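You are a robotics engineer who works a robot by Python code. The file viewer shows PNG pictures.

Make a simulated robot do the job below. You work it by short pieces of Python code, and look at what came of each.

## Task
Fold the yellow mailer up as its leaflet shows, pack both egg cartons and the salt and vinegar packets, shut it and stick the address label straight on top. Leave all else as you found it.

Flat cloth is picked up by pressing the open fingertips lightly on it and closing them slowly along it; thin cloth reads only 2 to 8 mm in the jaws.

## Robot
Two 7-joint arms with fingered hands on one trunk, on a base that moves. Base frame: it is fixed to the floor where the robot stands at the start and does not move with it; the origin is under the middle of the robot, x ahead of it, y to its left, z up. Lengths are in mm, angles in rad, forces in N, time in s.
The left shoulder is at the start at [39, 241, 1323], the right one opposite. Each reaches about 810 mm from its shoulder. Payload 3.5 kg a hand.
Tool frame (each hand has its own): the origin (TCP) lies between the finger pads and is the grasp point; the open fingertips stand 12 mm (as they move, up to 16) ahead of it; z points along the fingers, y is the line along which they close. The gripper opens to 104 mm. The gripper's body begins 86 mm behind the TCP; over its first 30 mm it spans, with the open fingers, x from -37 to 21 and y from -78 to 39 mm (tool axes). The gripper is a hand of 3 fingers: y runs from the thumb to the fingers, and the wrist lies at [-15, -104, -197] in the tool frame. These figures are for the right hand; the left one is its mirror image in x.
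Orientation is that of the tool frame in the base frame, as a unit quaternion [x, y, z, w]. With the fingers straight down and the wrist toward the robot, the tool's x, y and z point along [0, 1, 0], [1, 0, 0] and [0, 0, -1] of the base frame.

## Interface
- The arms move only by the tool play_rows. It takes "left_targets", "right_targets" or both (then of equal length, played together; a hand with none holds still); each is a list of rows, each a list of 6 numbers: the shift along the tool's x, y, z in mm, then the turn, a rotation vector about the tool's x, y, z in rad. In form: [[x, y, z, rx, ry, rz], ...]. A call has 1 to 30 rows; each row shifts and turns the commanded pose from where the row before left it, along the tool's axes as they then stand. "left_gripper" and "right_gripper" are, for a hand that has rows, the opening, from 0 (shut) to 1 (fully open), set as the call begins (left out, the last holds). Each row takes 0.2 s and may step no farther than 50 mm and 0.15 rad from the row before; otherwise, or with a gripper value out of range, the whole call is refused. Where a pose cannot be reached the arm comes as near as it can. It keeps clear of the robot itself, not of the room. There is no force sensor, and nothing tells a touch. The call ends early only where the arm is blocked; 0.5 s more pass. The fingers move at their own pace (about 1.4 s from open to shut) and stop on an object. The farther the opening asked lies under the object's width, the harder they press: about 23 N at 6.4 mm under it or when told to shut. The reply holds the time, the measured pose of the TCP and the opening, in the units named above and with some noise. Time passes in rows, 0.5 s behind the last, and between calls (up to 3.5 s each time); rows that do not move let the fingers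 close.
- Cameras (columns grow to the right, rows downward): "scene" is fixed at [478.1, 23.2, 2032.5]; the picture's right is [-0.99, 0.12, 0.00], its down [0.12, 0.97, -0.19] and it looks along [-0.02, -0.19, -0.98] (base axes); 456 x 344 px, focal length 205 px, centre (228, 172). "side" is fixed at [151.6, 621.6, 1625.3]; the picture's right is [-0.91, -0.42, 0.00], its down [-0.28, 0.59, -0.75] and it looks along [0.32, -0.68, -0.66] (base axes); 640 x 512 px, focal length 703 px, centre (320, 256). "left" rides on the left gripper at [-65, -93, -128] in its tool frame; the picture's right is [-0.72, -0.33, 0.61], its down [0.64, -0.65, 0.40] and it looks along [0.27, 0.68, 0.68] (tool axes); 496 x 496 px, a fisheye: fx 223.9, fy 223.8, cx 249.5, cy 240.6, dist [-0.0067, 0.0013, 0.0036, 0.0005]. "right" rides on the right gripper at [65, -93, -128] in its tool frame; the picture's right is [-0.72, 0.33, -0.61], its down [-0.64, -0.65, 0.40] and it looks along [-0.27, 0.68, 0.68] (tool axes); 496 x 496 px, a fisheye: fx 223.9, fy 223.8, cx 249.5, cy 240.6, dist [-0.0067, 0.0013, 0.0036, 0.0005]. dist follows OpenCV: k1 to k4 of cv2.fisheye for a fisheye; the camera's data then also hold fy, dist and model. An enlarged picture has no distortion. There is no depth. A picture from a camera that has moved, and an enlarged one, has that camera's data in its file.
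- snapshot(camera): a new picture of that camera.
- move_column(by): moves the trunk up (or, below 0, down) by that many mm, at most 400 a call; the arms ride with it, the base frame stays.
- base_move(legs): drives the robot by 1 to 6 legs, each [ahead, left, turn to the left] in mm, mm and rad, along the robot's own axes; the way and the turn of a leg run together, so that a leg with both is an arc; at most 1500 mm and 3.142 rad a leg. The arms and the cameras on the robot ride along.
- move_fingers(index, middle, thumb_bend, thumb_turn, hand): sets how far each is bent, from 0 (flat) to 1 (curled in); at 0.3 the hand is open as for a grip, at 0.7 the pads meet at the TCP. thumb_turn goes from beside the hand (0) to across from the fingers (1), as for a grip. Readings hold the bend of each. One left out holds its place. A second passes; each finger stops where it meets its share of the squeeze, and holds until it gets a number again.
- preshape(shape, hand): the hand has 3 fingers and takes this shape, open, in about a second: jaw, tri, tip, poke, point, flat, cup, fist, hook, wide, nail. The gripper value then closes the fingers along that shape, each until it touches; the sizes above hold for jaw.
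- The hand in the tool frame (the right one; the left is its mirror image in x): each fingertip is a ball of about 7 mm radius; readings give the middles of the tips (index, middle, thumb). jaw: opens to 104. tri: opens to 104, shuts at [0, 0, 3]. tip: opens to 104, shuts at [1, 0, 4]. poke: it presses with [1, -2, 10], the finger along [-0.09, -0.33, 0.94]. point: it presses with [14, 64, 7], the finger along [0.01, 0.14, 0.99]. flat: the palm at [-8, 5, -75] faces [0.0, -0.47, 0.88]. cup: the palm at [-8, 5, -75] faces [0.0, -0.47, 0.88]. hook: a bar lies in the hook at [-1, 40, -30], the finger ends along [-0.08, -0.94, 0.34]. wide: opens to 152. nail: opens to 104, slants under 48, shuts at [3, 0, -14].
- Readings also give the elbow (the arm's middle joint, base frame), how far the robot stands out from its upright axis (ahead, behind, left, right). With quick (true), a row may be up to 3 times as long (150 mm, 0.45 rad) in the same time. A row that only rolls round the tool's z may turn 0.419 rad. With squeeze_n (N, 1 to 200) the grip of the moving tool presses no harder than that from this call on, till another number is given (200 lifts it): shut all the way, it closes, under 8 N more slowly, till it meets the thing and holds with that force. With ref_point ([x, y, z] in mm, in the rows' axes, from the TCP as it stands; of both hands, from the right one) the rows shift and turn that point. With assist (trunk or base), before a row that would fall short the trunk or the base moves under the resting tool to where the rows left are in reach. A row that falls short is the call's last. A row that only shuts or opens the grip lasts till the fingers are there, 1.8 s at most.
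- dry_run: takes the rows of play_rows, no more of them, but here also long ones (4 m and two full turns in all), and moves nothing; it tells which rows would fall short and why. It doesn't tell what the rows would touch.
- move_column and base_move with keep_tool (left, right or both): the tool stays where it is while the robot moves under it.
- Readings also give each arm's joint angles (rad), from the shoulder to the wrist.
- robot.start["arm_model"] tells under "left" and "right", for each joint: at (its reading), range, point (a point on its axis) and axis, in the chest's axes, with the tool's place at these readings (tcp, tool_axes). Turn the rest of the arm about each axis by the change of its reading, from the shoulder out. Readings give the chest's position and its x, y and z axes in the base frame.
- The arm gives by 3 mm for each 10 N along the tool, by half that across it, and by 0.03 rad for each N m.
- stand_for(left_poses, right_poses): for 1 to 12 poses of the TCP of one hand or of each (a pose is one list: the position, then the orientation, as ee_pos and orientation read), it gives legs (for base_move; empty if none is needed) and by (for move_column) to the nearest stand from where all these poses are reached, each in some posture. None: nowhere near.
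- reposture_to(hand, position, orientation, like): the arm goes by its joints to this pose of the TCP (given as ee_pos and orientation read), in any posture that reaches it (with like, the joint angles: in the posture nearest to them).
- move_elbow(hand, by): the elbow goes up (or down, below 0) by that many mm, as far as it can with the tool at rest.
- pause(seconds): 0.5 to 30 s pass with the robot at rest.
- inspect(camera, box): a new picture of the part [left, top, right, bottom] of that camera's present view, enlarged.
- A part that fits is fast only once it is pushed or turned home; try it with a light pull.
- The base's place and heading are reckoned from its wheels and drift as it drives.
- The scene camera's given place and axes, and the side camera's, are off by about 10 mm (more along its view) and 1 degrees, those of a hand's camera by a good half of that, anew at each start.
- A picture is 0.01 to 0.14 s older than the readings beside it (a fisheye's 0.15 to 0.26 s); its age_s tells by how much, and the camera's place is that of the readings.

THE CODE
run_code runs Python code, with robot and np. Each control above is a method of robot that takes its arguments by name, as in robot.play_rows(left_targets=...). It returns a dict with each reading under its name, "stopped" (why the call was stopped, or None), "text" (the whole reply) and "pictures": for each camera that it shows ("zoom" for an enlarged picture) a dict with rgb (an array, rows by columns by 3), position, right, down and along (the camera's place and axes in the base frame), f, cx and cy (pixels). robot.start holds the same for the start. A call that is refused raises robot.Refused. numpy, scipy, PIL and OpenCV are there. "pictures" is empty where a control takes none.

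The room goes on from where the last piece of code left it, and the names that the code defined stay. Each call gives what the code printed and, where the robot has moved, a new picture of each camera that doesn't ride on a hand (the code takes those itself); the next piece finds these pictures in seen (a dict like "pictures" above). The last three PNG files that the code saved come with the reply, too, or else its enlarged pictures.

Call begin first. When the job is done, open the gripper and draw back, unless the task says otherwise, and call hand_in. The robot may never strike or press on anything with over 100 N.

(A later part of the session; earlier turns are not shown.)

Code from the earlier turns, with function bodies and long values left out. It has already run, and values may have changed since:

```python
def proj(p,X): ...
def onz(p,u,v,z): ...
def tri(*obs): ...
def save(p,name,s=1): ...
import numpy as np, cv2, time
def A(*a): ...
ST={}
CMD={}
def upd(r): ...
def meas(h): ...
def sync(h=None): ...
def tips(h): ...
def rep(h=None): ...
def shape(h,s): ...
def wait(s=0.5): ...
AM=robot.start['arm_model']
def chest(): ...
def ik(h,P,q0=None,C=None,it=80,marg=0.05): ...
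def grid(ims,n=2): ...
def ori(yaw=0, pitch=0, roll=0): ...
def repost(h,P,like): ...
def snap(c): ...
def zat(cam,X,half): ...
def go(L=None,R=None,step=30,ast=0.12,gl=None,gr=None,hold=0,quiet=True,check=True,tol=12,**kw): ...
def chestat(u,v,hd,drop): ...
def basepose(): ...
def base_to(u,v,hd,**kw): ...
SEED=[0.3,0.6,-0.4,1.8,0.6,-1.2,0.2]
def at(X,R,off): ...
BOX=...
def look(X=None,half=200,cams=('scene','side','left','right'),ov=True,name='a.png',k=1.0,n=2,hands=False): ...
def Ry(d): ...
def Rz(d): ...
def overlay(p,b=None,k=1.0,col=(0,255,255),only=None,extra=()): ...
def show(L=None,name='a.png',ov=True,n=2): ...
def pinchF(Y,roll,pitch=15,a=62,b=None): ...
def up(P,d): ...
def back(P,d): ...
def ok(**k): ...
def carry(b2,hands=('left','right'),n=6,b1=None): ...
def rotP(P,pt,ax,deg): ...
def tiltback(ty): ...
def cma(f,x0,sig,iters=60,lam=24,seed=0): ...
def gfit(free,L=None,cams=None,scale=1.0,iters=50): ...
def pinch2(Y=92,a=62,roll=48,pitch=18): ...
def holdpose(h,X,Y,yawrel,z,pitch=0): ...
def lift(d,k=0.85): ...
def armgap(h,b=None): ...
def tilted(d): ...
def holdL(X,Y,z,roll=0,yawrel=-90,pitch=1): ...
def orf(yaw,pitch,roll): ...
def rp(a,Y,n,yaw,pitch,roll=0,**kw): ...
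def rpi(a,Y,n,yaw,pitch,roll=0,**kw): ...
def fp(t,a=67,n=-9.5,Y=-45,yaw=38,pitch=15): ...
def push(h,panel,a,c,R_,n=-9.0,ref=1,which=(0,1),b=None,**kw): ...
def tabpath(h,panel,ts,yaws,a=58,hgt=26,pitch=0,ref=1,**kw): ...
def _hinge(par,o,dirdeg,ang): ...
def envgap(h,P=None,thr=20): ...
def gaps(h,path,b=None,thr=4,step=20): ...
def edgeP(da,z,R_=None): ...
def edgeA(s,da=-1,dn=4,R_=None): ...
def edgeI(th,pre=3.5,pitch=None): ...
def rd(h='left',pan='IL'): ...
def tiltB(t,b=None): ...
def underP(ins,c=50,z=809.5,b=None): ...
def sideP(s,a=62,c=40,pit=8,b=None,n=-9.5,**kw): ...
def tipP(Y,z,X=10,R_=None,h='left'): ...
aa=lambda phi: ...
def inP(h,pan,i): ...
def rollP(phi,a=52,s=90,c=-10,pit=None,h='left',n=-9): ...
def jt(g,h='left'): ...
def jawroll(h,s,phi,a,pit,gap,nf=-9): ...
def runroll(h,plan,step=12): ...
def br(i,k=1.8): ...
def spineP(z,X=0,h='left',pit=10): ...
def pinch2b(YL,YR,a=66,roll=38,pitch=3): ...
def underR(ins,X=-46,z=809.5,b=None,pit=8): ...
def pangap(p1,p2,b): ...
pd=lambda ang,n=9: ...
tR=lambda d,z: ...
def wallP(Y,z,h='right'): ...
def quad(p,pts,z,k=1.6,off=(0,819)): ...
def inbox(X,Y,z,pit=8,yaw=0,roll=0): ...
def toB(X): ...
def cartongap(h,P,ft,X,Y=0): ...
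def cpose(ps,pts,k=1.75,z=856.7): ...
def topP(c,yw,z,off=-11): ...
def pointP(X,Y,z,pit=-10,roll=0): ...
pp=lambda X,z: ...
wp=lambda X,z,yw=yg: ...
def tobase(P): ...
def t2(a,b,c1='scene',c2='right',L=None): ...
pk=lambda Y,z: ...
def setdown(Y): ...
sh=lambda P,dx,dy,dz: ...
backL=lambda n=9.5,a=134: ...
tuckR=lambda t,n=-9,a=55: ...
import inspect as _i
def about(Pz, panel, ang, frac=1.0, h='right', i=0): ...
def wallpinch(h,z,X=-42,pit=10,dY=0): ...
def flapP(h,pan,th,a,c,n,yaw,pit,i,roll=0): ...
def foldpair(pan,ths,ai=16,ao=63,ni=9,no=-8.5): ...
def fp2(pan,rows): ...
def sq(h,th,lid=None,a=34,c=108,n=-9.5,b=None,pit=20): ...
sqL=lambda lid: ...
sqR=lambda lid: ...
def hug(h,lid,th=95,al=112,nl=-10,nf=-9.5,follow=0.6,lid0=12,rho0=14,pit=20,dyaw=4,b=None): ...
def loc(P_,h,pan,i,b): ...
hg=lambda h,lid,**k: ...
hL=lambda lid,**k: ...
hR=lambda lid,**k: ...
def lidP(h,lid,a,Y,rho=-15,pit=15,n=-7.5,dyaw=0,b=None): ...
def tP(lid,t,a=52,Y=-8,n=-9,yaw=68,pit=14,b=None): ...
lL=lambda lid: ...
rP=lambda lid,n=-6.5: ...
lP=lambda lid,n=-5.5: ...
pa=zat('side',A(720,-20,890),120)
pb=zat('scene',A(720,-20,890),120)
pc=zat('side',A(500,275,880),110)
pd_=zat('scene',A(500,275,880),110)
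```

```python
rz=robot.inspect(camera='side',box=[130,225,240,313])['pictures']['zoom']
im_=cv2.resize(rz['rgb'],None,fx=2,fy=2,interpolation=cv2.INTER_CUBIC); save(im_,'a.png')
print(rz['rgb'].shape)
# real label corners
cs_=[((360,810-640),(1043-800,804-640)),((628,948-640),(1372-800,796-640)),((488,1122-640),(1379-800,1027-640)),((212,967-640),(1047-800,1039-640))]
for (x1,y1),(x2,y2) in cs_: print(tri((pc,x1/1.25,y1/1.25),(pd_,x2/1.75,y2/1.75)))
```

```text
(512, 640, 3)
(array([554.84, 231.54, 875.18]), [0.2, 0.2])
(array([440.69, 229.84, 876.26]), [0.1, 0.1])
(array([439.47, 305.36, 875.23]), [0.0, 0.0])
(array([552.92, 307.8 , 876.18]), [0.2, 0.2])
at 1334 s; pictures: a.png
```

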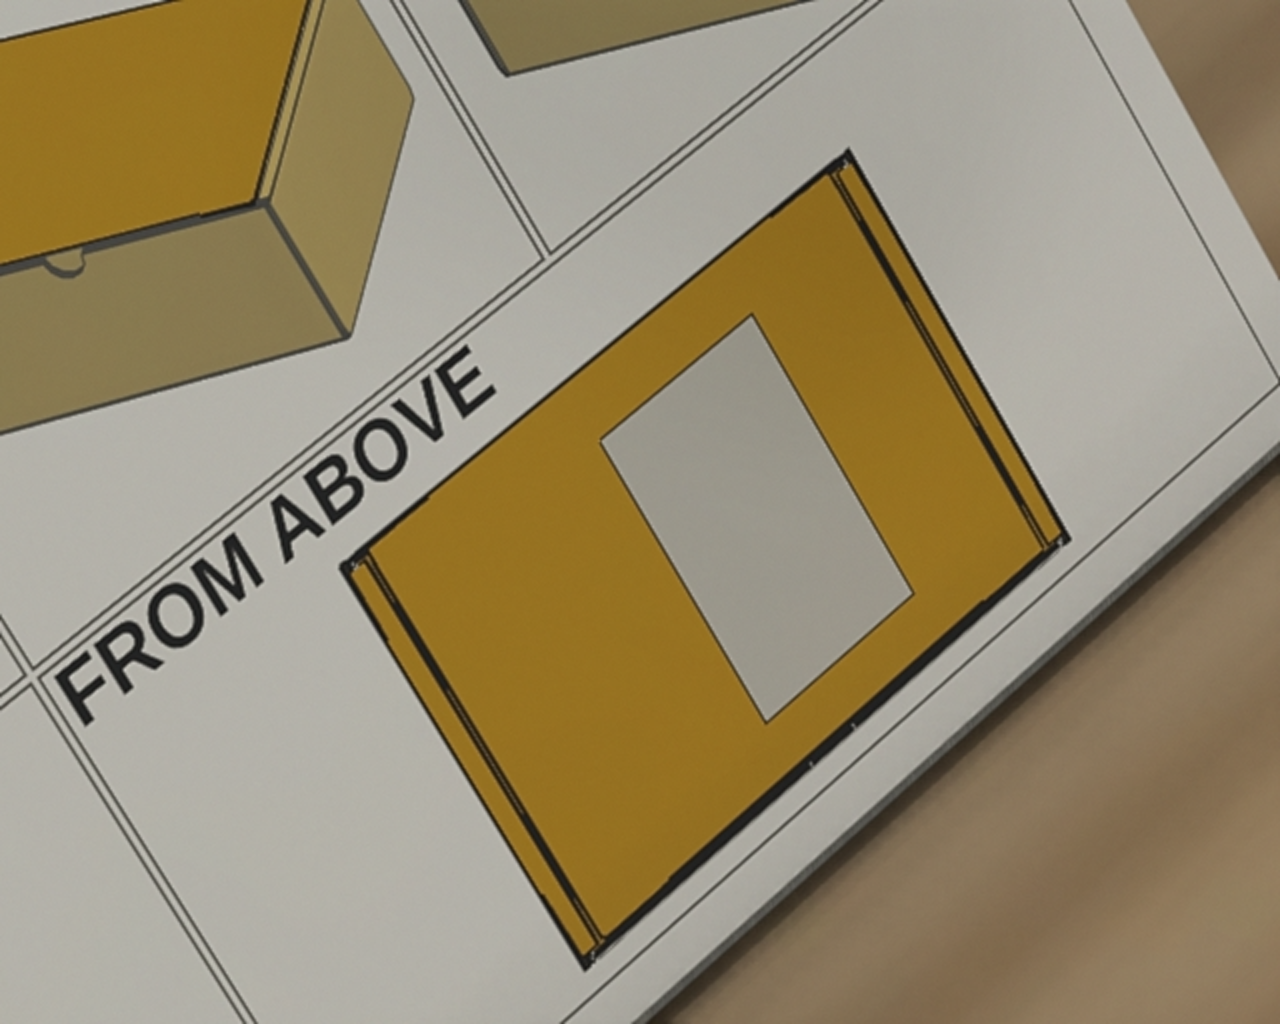

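```python
srcq=np.float32([(340,567),(850,148),(1071,540),(585,971)])  # back-left, back-right, front-right, front-left
dstq=np.float32([(126,80.5),(-126,80.5),(-126,-80.5),(126,-80.5)]) # (Y,X)
Hq=cv2.getPerspectiveTransform(srcq,dstq)
lq=cv2.perspectiveTransform(np.float32([[(599,440),(752,313),(915,594),(766,724)]]),Hq)[0]
print(lq.round(1),lq.mean(0).round(1))
print('notch',cv2.perspectiveTransform(np.float32([[(811,765),(853,726)]]),Hq)[0].round(1))
Sq=np.array([[-4,0,600],[0,-4,400],[0,0,1.]])
save(cv2.warpPerspective(im_,Sq@Hq,(1200,800)),'a.png')
```

```text
[[ 18.2  57.6]
 [-58.6  57.6]
 [-59.1 -57.3]
 [ 18.2 -57.1]] [-20.3   0.2]
notch [[ 11.1 -79. ]
 [-11.1 -78.5]]
at 1334 s; pictures: a.png
```

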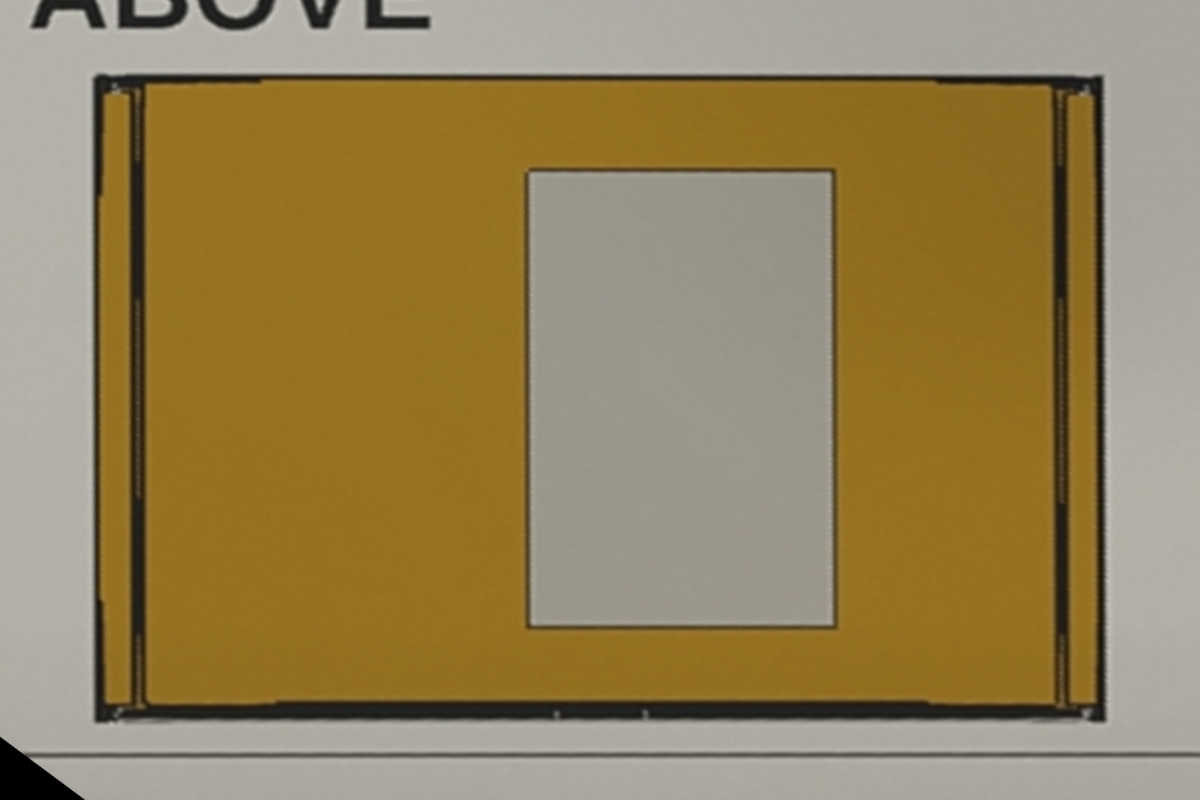

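```python
for j_ in robot.start['arm_model']['right']['joints'] if 'joints' in robot.start['arm_model']['right'] else robot.start['arm_model']['right']: print(j_ if not isinstance(j_,dict) else j_['range'],end=' ')
print()
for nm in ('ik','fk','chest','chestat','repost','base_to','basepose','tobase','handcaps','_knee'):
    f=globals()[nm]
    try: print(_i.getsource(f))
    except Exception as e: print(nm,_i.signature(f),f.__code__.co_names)
print(SEED, basepose(), {k:ST[k] for k in ST if 'stand' in k or 'chest' in k or 'base' in k})
```

```text
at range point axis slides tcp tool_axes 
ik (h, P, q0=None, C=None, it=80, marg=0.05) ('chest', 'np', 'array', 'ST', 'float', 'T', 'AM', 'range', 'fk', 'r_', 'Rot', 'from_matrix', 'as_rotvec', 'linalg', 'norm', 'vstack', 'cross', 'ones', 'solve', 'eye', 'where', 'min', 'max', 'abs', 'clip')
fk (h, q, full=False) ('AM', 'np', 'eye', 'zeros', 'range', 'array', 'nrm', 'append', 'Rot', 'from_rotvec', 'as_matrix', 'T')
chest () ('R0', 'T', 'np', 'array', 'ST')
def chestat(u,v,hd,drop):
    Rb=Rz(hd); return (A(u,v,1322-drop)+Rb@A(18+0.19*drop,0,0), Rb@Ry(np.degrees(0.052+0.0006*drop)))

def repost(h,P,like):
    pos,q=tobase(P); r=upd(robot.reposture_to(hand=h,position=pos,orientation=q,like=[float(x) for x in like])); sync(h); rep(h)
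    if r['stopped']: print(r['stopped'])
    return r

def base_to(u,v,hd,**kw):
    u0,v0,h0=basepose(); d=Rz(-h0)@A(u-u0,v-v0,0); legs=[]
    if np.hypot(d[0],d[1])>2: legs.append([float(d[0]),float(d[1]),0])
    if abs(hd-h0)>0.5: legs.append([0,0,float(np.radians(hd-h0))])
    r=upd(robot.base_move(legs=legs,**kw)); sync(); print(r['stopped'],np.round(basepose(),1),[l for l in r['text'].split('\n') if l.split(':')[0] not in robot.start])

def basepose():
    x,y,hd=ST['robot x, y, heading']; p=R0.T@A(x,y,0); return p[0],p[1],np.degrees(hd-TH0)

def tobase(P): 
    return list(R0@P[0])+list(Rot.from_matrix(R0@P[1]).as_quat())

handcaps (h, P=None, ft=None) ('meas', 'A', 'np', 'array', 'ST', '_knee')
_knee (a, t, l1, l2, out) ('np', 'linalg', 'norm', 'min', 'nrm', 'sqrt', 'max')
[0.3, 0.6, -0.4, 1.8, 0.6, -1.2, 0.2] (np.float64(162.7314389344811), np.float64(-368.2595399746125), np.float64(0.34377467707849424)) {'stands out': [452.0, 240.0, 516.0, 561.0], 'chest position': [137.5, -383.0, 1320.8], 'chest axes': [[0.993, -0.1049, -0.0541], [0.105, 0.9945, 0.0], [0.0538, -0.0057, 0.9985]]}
at 1334 s; pictures: none, as the robot has not moved
```

```python
rng_={h:np.array(AM[h]['range']) for h in ('left','right')}
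print(rng_['right'].round(2).tolist()); print(rng_['left'].round(2).tolist()); print(np.round(ST['left_joints'],2) if 'left_joints' in ST else [k for k in ST])
def labR(yaw,tilt,yoff,palmup):
    # label frame: x along its length (away), tilt>0 = far end down
    Rl_=Rz(yaw)@Ry(tilt); Rt=ori(yoff,90)
    if palmup: Rt=Rt@Rz(180)
    return Rl_@Rt
rs_=np.random.default_rng(0)
def sols(h,P_,C_,n=24):
    out=[]
    for i_ in range(n):
        q0=rs_.uniform(rng_[h][:,0],rng_[h][:,1])*.8
        q_,e_,pts_=ik(h,P_,q0,C_)
        if e_<0.005:
            m_=np.minimum(q_-rng_[h][:,0],rng_[h][:,1]-q_).min(); out.append((round(float(m_),2),q_.round(2).tolist(),pts_[3].round().tolist()))
    return sorted(out,reverse=True)
for h,bs in (('right',((0,420),(60,-160))),('left',((0,60),(160,-480)))):
  for pu in (1,0):
    for drop in (0,150):
        yo=0 if h=='right' else -20
        s1=sols(h,(A(447,268,876),labR(1.2,0,yo*0,pu)),chestat(*bs[0],0,drop)); s2=sols(h,(A(535,-394,920),labR(1,20,yo,pu)),chestat(*bs[1],0,drop))
        print(h,'palmup',pu,'drop',drop,'\n   pick',len(s1),s1[:2],'\n   place',len(s2),s2[:2])
```

```text
[[-1.15, 2.97], [-0.4, 2.57], [-2.57, 2.57], [0.03, 2.51], [-2.86, 2.86], [-2.01, 2.01], [-3.0, 3.0]]
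[[-1.15, 2.97], [-0.4, 2.57], [-2.57, 2.57], [0.03, 2.51], [-2.86, 2.86], [-2.01, 2.01], [-3.0, 3.0]]
['stopped', 'time_s', 'left_ee_pos', 'left_orientation', 'left_width', 'left_shape', 'left_bend', 'left_fingertips', 'left_joint angles', 'left_elbow', 'right_ee_pos', 'right_orientation', 'right_width', 'right_shape', 'right_bend', 'right_fingertips', 'right_joint angles', 'right_elbow', 'trunk travel left (down, up)', 'robot x, y, heading', 'stands out', 'chest position', 'chest axes', 'arm_model', "left joints allow a turn about the tool's z of", "right joints allow a turn about the tool's z of", 'left hand out of reach, approached as far as the arm can']
right palmup 1 drop 0 
   pick 8 [(0.75, [0.73, 0.59, -1.73, 1.77, -0.36, -1.22, -1.32], [202.0, 36.0, 1110.0]), (0.75, [0.25, 0.52, -1.09, 1.77, -0.5, -1.03, -1.77], [104.0, 51.0, 1054.0])] 
   place 14 [(0.55, [1.15, 0.86, -1.85, 1.96, 0.36, -1.04, -1.58], [289.0, -610.0, 1216.0]), (0.12, [0.02, -0.27, 0.14, 1.96, -0.13, -1.32, 2.88], [117.0, -323.0, 1029.0])]
right palmup 1 drop 150 
   pick 6 [(0.18, [1.67, 0.44, -2.38, 2.34, 0.12, -1.6, -0.85], [346.0, 68.0, 1137.0]), (0.18, [1.32, 0.66, -2.01, 2.34, -0.02, -1.62, -1.24], [297.0, 15.0, 1062.0])] 
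   place 19 [(0.14, [1.42, 1.04, -1.6, 2.37, 0.7, -1.37, -1.73], [297.0, -645.0, 1117.0]), (0.14, [1.36, 1.04, -1.53, 2.37, -2.45, 1.39, 1.39], [295.0, -645.0, 1109.0])]
right palmup 0 drop 0 
   pick 0 [] 
   place 13 [(0.84, [-0.02, 0.44, -0.6, 1.39, 0.95, 0.9, -0.55], [102.0, -515.0, 1041.0]), (0.6, [-0.13, 0.2, -0.22, 1.39, 0.42, 0.72, -0.24], [72.0, -455.0, 1024.0])]
right palmup 0 drop 150 
   pick 15 [(0.78, [0.01, 0.38, -0.71, 1.61, 0.79, 1.15, -0.73], [51.0, 86.0, 881.0]), (0.75, [0.12, 0.47, -0.9, 1.61, 0.96, 1.26, -0.83], [78.0, 62.0, 890.0])] 
   place 12 [(0.41, [0.16, 0.91, -0.86, 2.11, 1.66, 1.05, -1.16], [148.0, -624.0, 966.0]), (0.41, [-0.19, 0.52, -0.33, 2.11, 1.39, 0.56, -1.12], [66.0, -542.0, 908.0])]
left palmup 1 drop 0 
   pick 10 [(0.71, [0.02, 0.52, -0.76, 1.81, -0.49, -0.88, -1.96], [51.0, 434.0, 1049.0]), (0.71, [-0.05, 0.45, -0.65, 1.81, -0.49, -0.83, -2.08], [34.0, 416.0, 1041.0])] 
   place 8 [(0.35, [1.16, 0.61, -2.05, 2.17, 0.15, -1.15, -1.39], [426.0, -88.0, 1192.0]), (0.35, [0.68, 0.69, -1.51, 2.17, 0.13, -1.21, -1.83], [347.0, -69.0, 1119.0])]
left palmup 1 drop 150 
   pick 10 [(0.13, [0.43, 0.83, -1.03, 2.39, -0.22, -1.42, -1.88], [143.0, 507.0, 961.0]), (0.13, [0.35, 0.8, -0.94, 2.39, -0.23, -1.4, -1.95], [130.0, 500.0, 950.0])] 
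   place 0 []
left palmup 0 drop 0 
   pick 0 [] 
   place 15 [(0.82, [-0.09, 0.41, -0.89, 1.51, 0.86, 0.98, -0.53], [175.0, -138.0, 1036.0]), (0.79, [-0.12, 0.39, -0.84, 1.51, 0.81, 0.95, -0.5], [168.0, -144.0, 1035.0])]
left palmup 0 drop 150 
   pick 17 [(0.77, [0.03, 0.53, -0.75, 1.64, 0.93, 1.24, -0.73], [57.0, 437.0, 899.0]), (0.76, [0.04, 0.54, -0.76, 1.64, 0.95, 1.25, -0.74], [59.0, 439.0, 900.0])] 
   place 17 [(0.3, [0.77, 0.76, -1.9, 2.21, -1.5, -1.53, 1.94], [359.0, -52.0, 972.0]), (0.3, [0.75, 0.76, -1.87, 2.21, 1.63, 1.52, -1.2], [355.0, -51.0, 970.0])]
at 1334 s; pictures: none, as the robot has not moved
```

```python
ps_=snap('scene')
for nm,(x_,y_) in dict(rug1=(296,254),rug2=(358,253),chair1=(367,292),chair2=(314,298),counter=(346,158),counter2=(405,147),cart=(212,267)).items(): print(nm,np.round(onz(ps_,x_,y_,0)))
for bs in ((0,420),(20,340),(0,280)):
    print(bs,sols('right',(A(447,268,876),labR(1.2,0,0,1)),chestat(*bs,0,0))[:3])
for bs in ((60,-160),(100,-220),(60,-250),(163,-250)):
    print(bs,sols('right',(A(540,-394,921),labR(1,20,0,1)),chestat(*bs,0,0))[:3])
    Pl=at(A(628,-394,895),ori(-65,8),A(10.5,105.6,-20.4))
    print('   L',sols('left',Pl,chestat(*bs,0,0))[:1])
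```

```text
rug1 [-177.  450.    0.]
rug2 [-759.  448.    0.]
chair1 [-795.  782.    0.]
chair2 [-310.  824.    0.]
counter [-762. -471.    0.]
counter2 [-1394.  -585.     0.]
cart [605. 554.   0.]
(0, 420) [(0.75, [0.71, 0.59, -1.7, 1.77, -0.37, -1.21, -1.34], [198.0, 35.0, 1108.0]), (0.75, [0.64, 0.6, -1.61, 1.77, -0.39, -1.19, -1.41], [184.0, 34.0, 1099.0]), (0.75, [0.28, 0.53, -1.14, 1.77, -0.5, -1.05, -1.74], [111.0, 48.0, 1058.0])]
(20, 340) [(0.74, [0.44, 0.36, -1.42, 1.68, -0.5, -1.26, -1.59], [173.0, 19.0, 1052.0]), (0.72, [0.5, 0.37, -1.49, 1.68, -0.46, -1.29, -1.53], [187.0, 17.0, 1059.0]), (0.49, [0.96, 0.27, -2.08, 1.68, -0.16, -1.44, -1.07], [283.0, 42.0, 1126.0])]
(0, 280) [(0.55, [0.43, 0.15, -1.33, 1.48, -0.53, -1.23, -1.67], [155.0, 22.0, 1042.0]), (0.54, [0.39, 0.14, -1.28, 1.48, -0.56, -1.21, -1.71], [146.0, 25.0, 1038.0]), (0.5, [0.28, 0.1, -1.14, 1.48, -0.64, -1.14, -1.82], [119.0, 36.0, 1029.0])]
(60, -160) [(0.57, [0.35, 0.69, -0.78, 1.94, 0.26, -1.24, -2.27], [189.0, -576.0, 1092.0]), (0.57, [0.27, 0.62, -0.67, 1.94, 0.23, -1.27, -2.36], [176.0, -561.0, 1076.0]), (0.4, [0.14, 0.44, -0.44, 1.94, 0.15, -1.31, -2.6], [149.0, -518.0, 1046.0])]
   L [(0.09, [1.16, -0.31, -2.11, 0.39, 2.53, -0.37, -1.01], [342.0, -35.0, 1183.0])]
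(100, -220) [(0.47, [1.05, 0.73, -1.78, 2.04, 0.29, -1.26, -1.51], [340.0, -639.0, 1183.0]), (0.47, [1.0, 0.73, -1.72, 2.04, 0.28, -1.27, -1.55], [333.0, -641.0, 1175.0]), (0.47, [0.57, 0.7, -1.2, 2.04, 0.18, -1.35, -1.91], [270.0, -633.0, 1110.0])]
   L [(0.45, [0.71, 0.05, -1.01, 1.1, 0.9, -0.74, -0.46], [336.0, 10.0, 1092.0])]
(60, -250) [(0.64, [0.89, 0.61, -1.51, 1.88, 0.32, -1.29, -1.73], [297.0, -639.0, 1146.0]), (0.64, [0.65, 0.56, -1.21, 1.88, 0.22, -1.35, -1.95], [259.0, -628.0, 1105.0]), (0.64, [0.57, 0.53, -1.1, 1.88, 0.19, -1.36, -2.03], [245.0, -621.0, 1091.0])]
   L [(0.52, [1.01, 0.12, -1.49, 0.92, 1.48, -0.49, -0.57], [348.0, -3.0, 1150.0])]
(163, -250) [(0.33, [0.54, 0.66, -1.36, 2.18, 0.04, -1.5, -1.75], [326.0, -654.0, 1099.0]), (0.33, [0.26, 0.58, -1.05, 2.18, -0.05, -1.5, -2.01], [271.0, -634.0, 1063.0]), (0.26, [-0.22, 0.07, -0.46, 2.18, -0.29, -1.37, -2.74], [144.0, -499.0, 1024.0])]
   L [(0.61, [1.19, 0.28, -1.95, 1.48, 0.59, -0.35, 0.71], [466.0, 48.0, 1186.0])]
at 1336 s; pictures: none, as the robot has not moved
```

```python
pl_=[(A(500,-80,1010),ori(-55,15)),(A(470,-30,1010),ori(-20,15))]; pr_=[(A(500,-630,1010),ori(55,15)),(A(470,-670,1010),ori(20,15))]
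print(ok(L=pl_,R=pr_))
go(L=pl_,R=pr_,step=35)
L=look(A(570,-370,860),150,ov=False,cams=('scene','side'),k=1.2)
```

```text
ok
at 1342 s; pictures: scene, side, a.png
```

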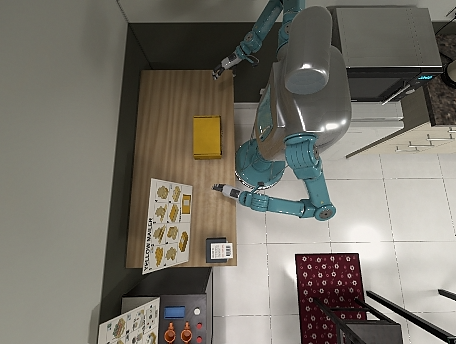

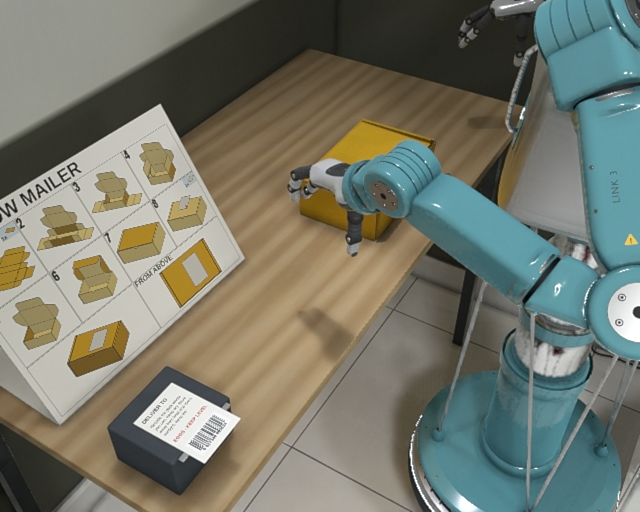

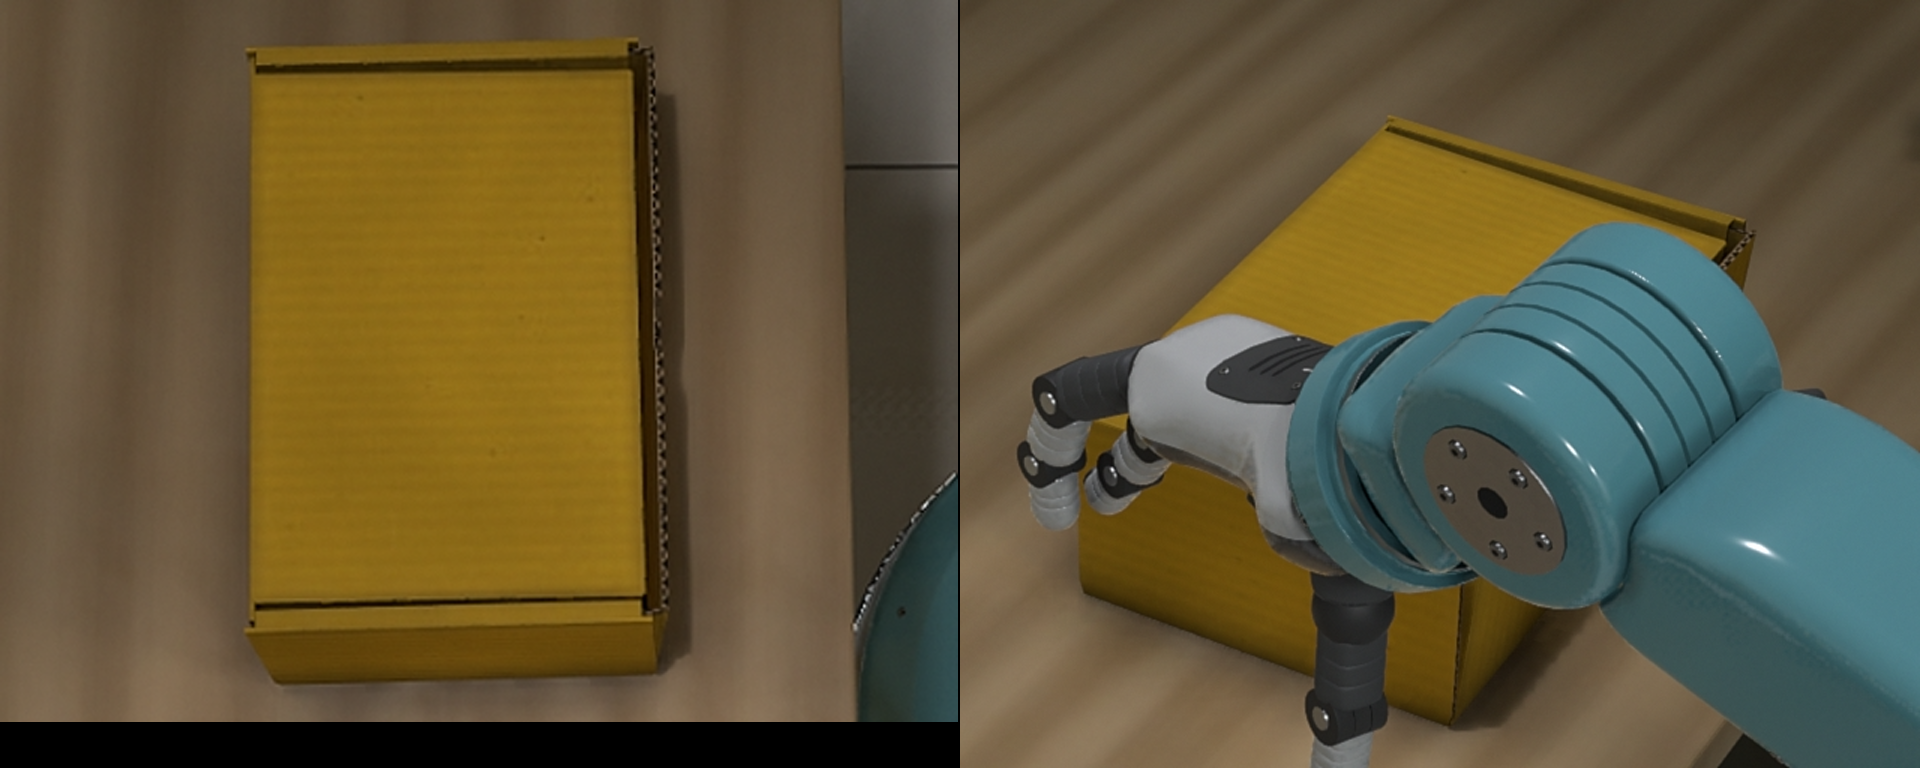

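```python
base_to(163,-150,0)
base_to(40,290,0)
print(np.round(meas('left')[0]),np.round(meas('right')[0]),np.round(ST['right_joint angles'],2))
Pq=(A(380,150,1010),labR(1.2,0,0,1))
sl_=sols('right',Pq,chest()); print(sl_[:4])
```

```text
None [ 162.1 -148.8    0.6] []
None [ 42.1 293.1   0.3] []
[ 354.  626. 1008.] [ 351.  -10. 1008.] [ 1.42  1.79 -2.15  2.51 -0.13 -0.49  1.33]
[(0.06, [1.05, 0.57, -2.12, 2.45, -0.25, -1.89, -1.19], [302.0, -88.0, 1163.0]), (0.06, [1.03, 0.58, -2.11, 2.45, -0.25, -1.89, -1.21], [299.0, -90.0, 1161.0]), (0.06, [0.68, 0.69, -1.75, 2.45, -0.42, -1.78, -1.53], [229.0, -115.0, 1114.0]), (0.06, [0.19, 0.67, -1.27, 2.45, -0.57, -1.59, -1.88], [130.0, -110.0, 1070.0])]
at 1349 s; pictures: scene, side
```

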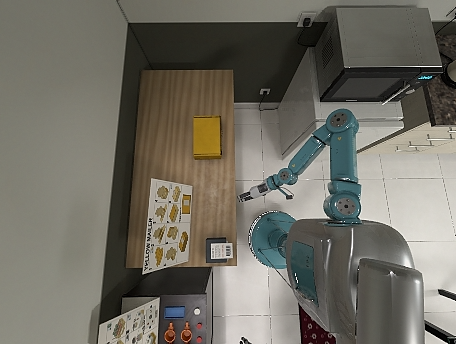

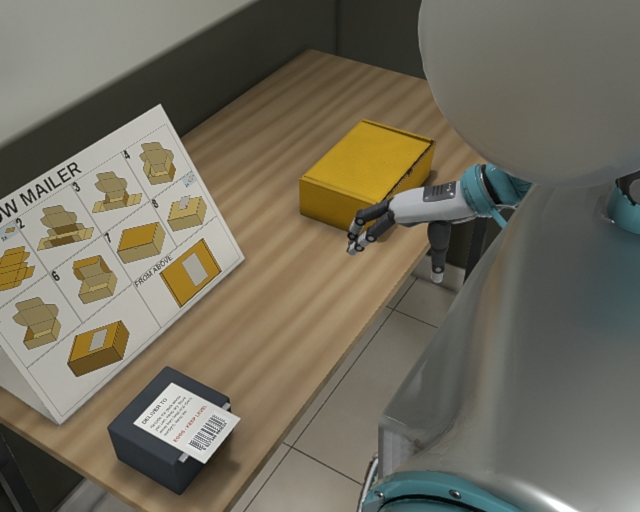

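```python
go(R=(A(450,20,1020),ori(10,30)),gr=.3,step=35)
Pq=(A(480,50,1010),labR(1.2,0,0,1))
sl_=[s_ for s_ in sols('right',Pq,chest()) if s_[1][5]<0 and s_[1][6]<0]; print(sl_[:4])
repost('right',Pq,sl_[0][1])
```

```text
[(0.2, [0.48, 1.03, -1.19, 2.31, -0.17, -1.21, -1.72], [168.0, -190.0, 1163.0]), (0.2, [0.35, 0.99, -1.03, 2.31, -0.17, -1.2, -1.81], [152.0, -185.0, 1148.0]), (0.2, [0.06, 0.84, -0.67, 2.31, -0.15, -1.16, -2.08], [108.0, -158.0, 1106.0]), (0.07, [-0.25, 0.17, -0.12, 2.31, -0.04, -1.08, -2.93], [22.0, 6.0, 1028.0])]
Traceback (most recent call last):
  File "code236", line 4, in <module>
    repost('right',Pq,sl_[0][1])
    ~~~~~~^^^^^^^^^^^^^^^^^^^^^^
  File "code14", line 28, in repost
    pos,q=tobase(P); r=upd(robot.reposture_to(hand=h,position=pos,orientation=q,like=[float(x) for x in like])); sync(h); rep(h)
    ^^^^^
ValueError: too many values to unpack (expected 2)
at 1353 s; pictures: scene, side
```

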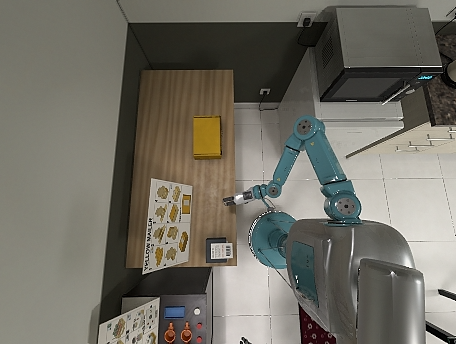

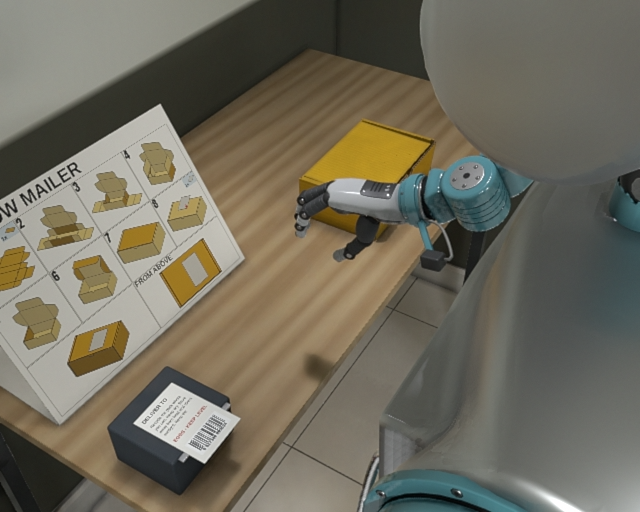

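```python
def repost(h,P_,like):
    t_=[float(x) for x in tobase(P_)]
    r_=upd(robot.reposture_to(hand=h,position=t_[:3],orientation=t_[3:],like=[float(x) for x in like])); sync(h); rep(h)
    if r_['stopped']: print(r_['stopped'])
    return r_
repost('right',Pq,sl_[0][1])
Ppre=(A(405,268,876),labR(1.2,0,0,1))
pr_=[(A(410,130,930),Pq[1]),(A(385,230,890),Pq[1]),Ppre]
print(ok(R=pr_))
```

```text
right tcp [ 480.    50.1 1010.1] err [0. 0. 0.] [0. 0. 0.] w 31.3 bend [0.58, 0.58, 0.58, 1.0] q [ 0.49  1.03 -1.19  2.32 -0.17 -1.22 -1.72] elb [ 169. -189. 1164.]
ok
at 1359 s; pictures: scene, side
```

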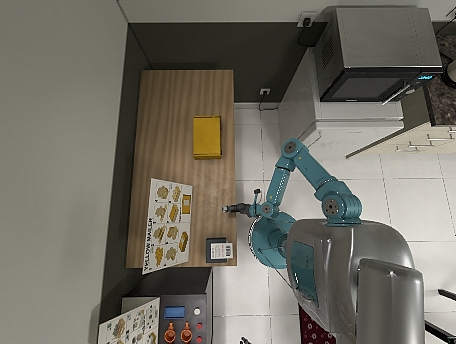

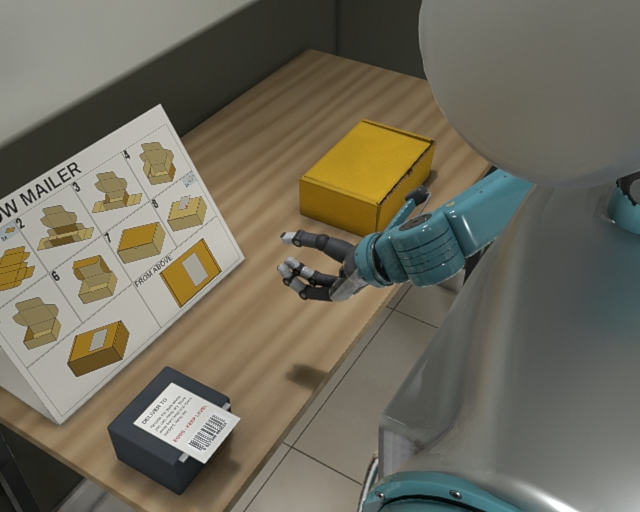

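```python
go(R=pr_,step=30)
LABC=np.array([[554.8,231.5,875.7],[440.7,229.8,875.7],[439.5,305.4,875.7],[553,307.6,875.7]])
def lookp(X,half,pts,cams=('scene','side','right'),ks=dict(scene=1.75,side=1.25,right=1.3,left=1.3)):
    out={};ims_=[]
    for c_ in cams:
        p_=zat(c_,X,half); k_=ks[c_]; p_['k']=k_; out[c_]=p_
        im_=cv2.resize(p_['rgb'],None,fx=k_,fy=k_,interpolation=cv2.INTER_CUBIC).copy()
        for X_ in pts:
            x_,y_=np.ravel(proj(p_,np.array(X_)))[:2]; cv2.circle(im_,(int(round(x_*k_)),int(round(y_*k_))),4,(255,0,0),1,cv2.LINE_AA)
        ims_.append(im_)
    H_=max(i.shape[0] for i in ims_);W_=max(i.shape[1] for i in ims_)
    for j_,c_ in enumerate(cams): out[c_]['off']=(j_%2*W_,j_//2*H_)
    save(grid(ims_,2),'a.png'); return out
L=lookp(A(460,268,876),110,list(LABC)+list(tips('right')))
print(tips('right').round(1))
```

```text
[[407.  259.5 851.1]
 [406.4 276.7 852.8]
 [406.1 265.9 897.4]]
at 1364 s; pictures: scene, side, a.png
```

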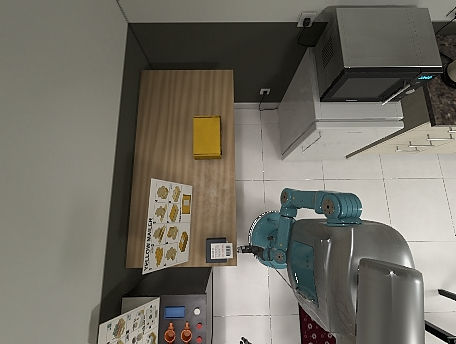

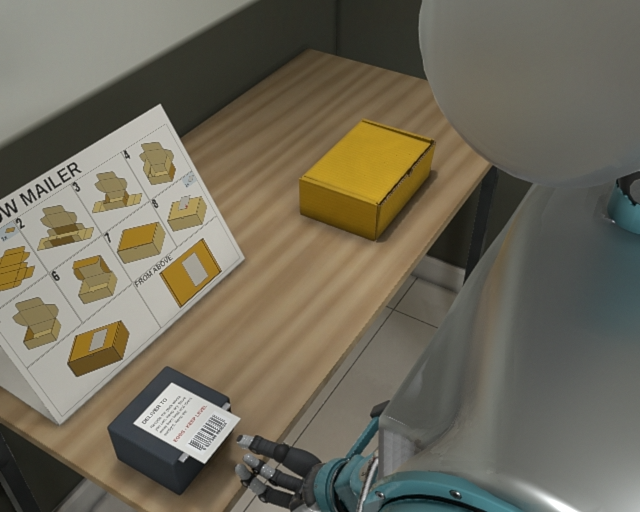

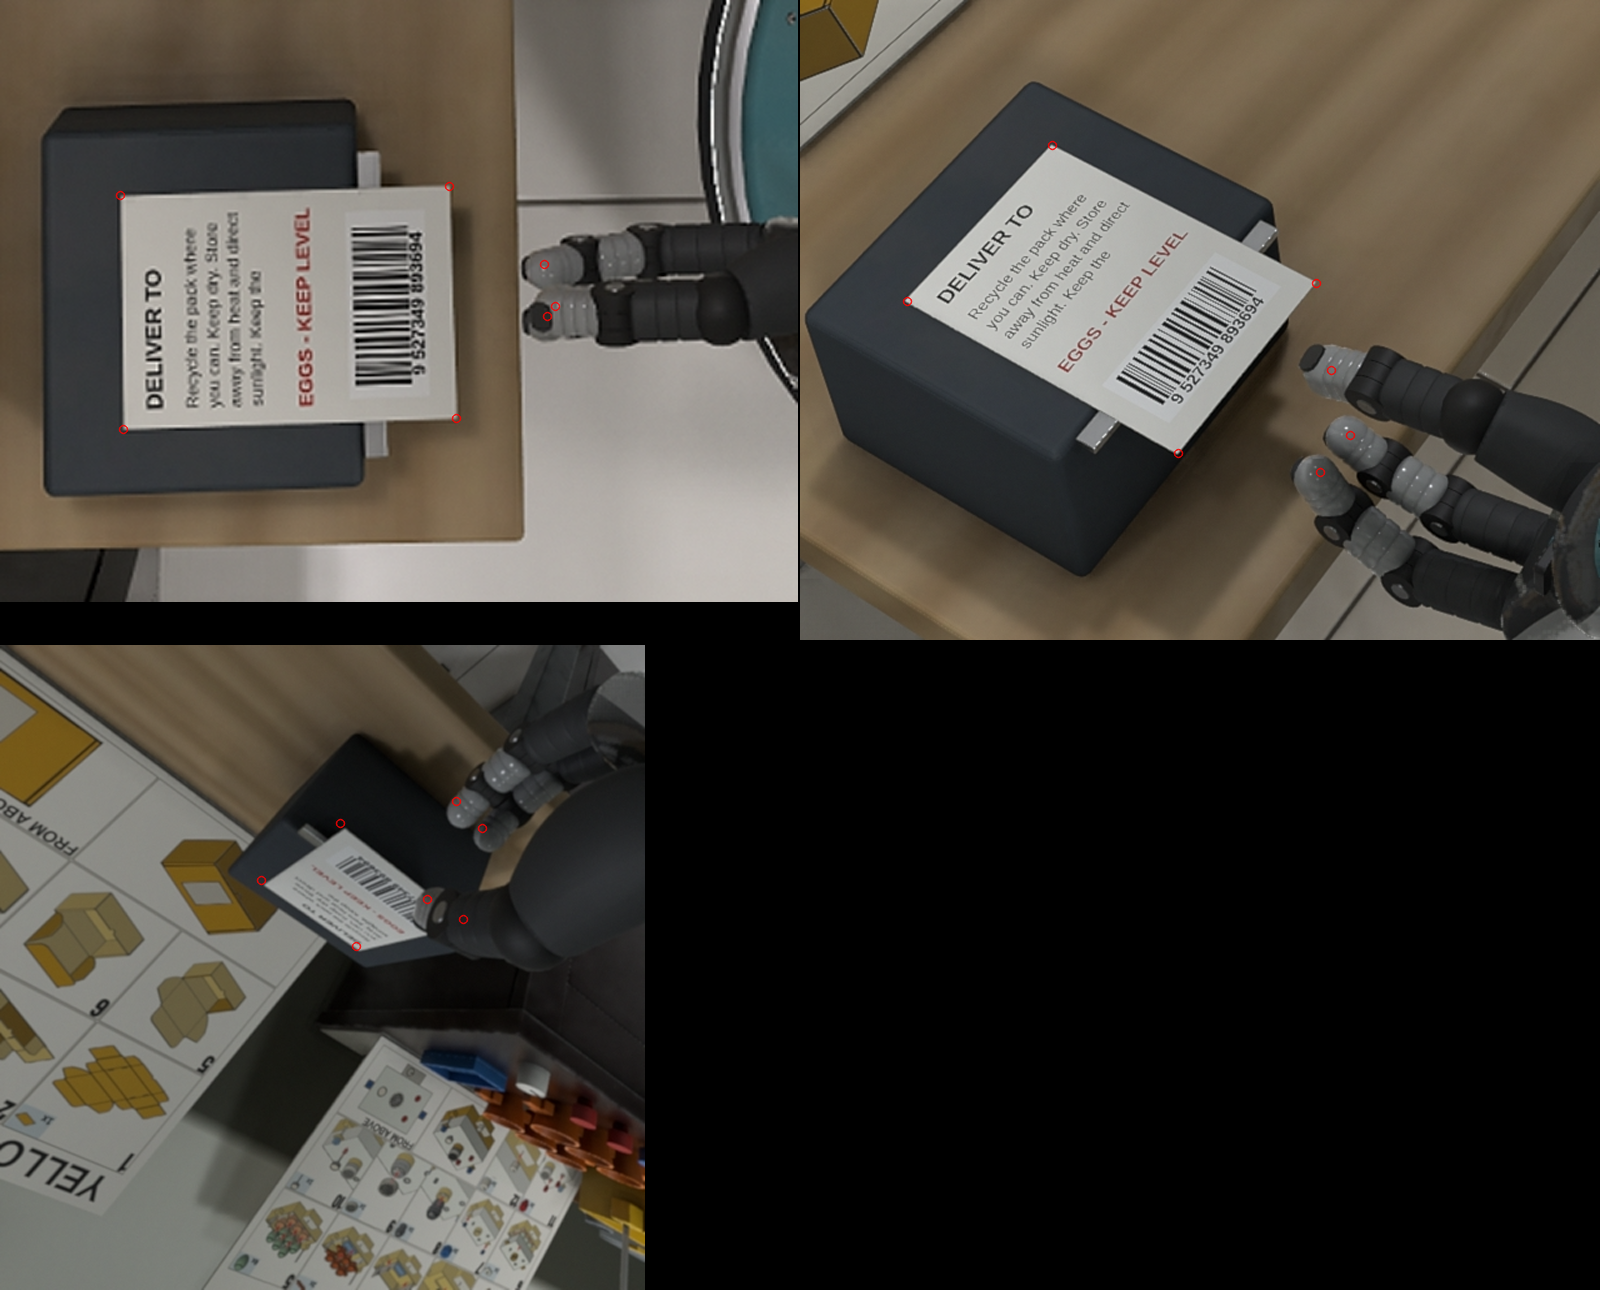

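```python
go(R=(A(448,268,877),Ppre[1]),step=12)
print(tips('right').round(1))
go(R=CMD['right'],gr=0.1,hold=2)
print(tips('right').round(1))
L=lookp(A(460,268,876),80,list(LABC)+list(tips('right')))
```

```text
[[451.3 260.9 852.8]
 [450.7 278.1 854.5]
 [450.3 267.3 899.1]]
[[450.7 262.  866.6]
 [450.4 277.4 866.9]
 [449.1 266.  883.2]]
at 1371 s; pictures: scene, side, a.png
```

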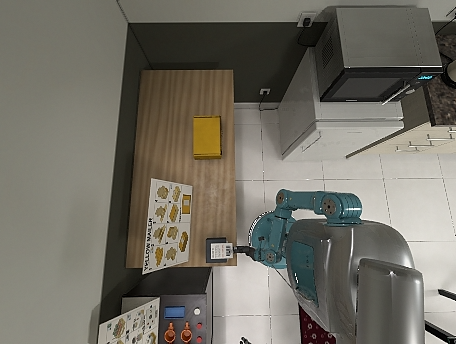

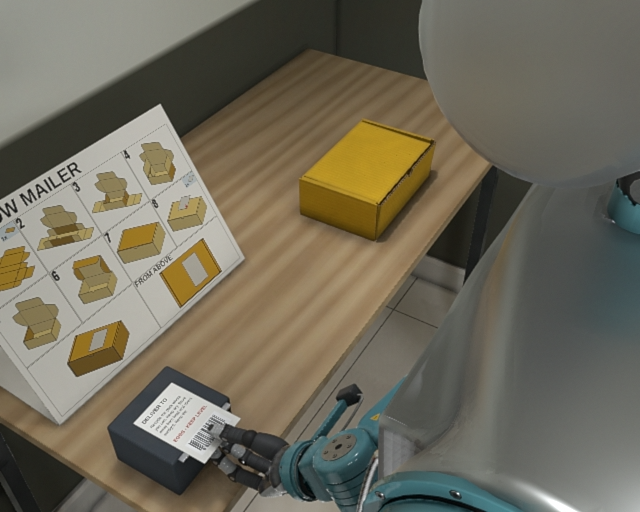

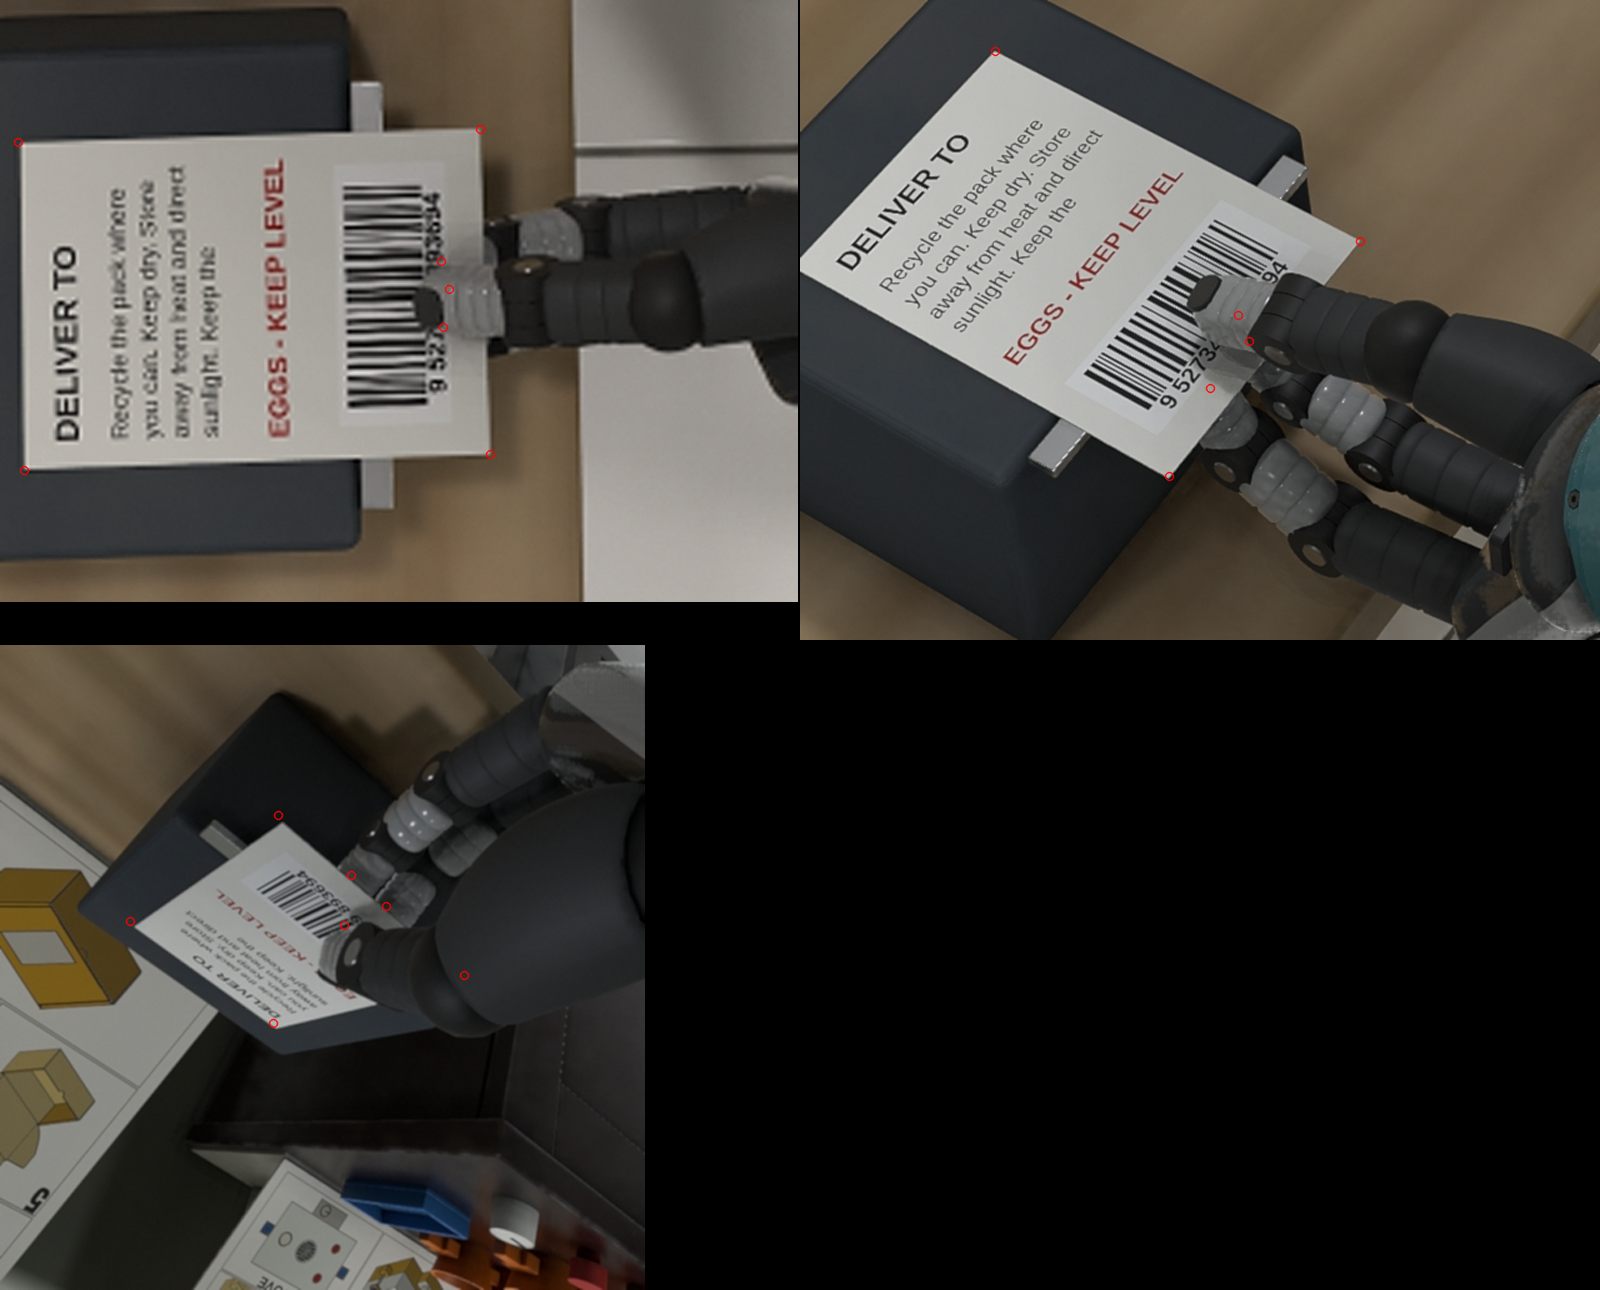

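```python
go(R=CMD['right'],gr=0,hold=4,squeeze_n=15)
print(tips('right').round(1),ST['right_width'])
Pg=CMD['right']
for d_ in ((-4,0,1.5),(-10,0,4),(-20,0,8)):
    go(R=(Pg[0]+A(*d_),Pg[1]),step=4); print(np.round(meas('right')[0]-CMD['right'][0],1),ST['right_width'])
L=lookp(A(470,268,876),100,list(LABC+A(-20,0,8))+list(tips('right')))
```

```text
[[451.4 260.4 870.8]
 [450.8 278.4 870.7]
 [448.5 268.3 881.6]] 0.1
[-0.4  0.4 -0.9] 0.1
[ 0.2 -0.3 -1.3] 0.1
[-0.6  0.1 -1.4] 0.1
at 1378 s; pictures: scene, side, a.png
```

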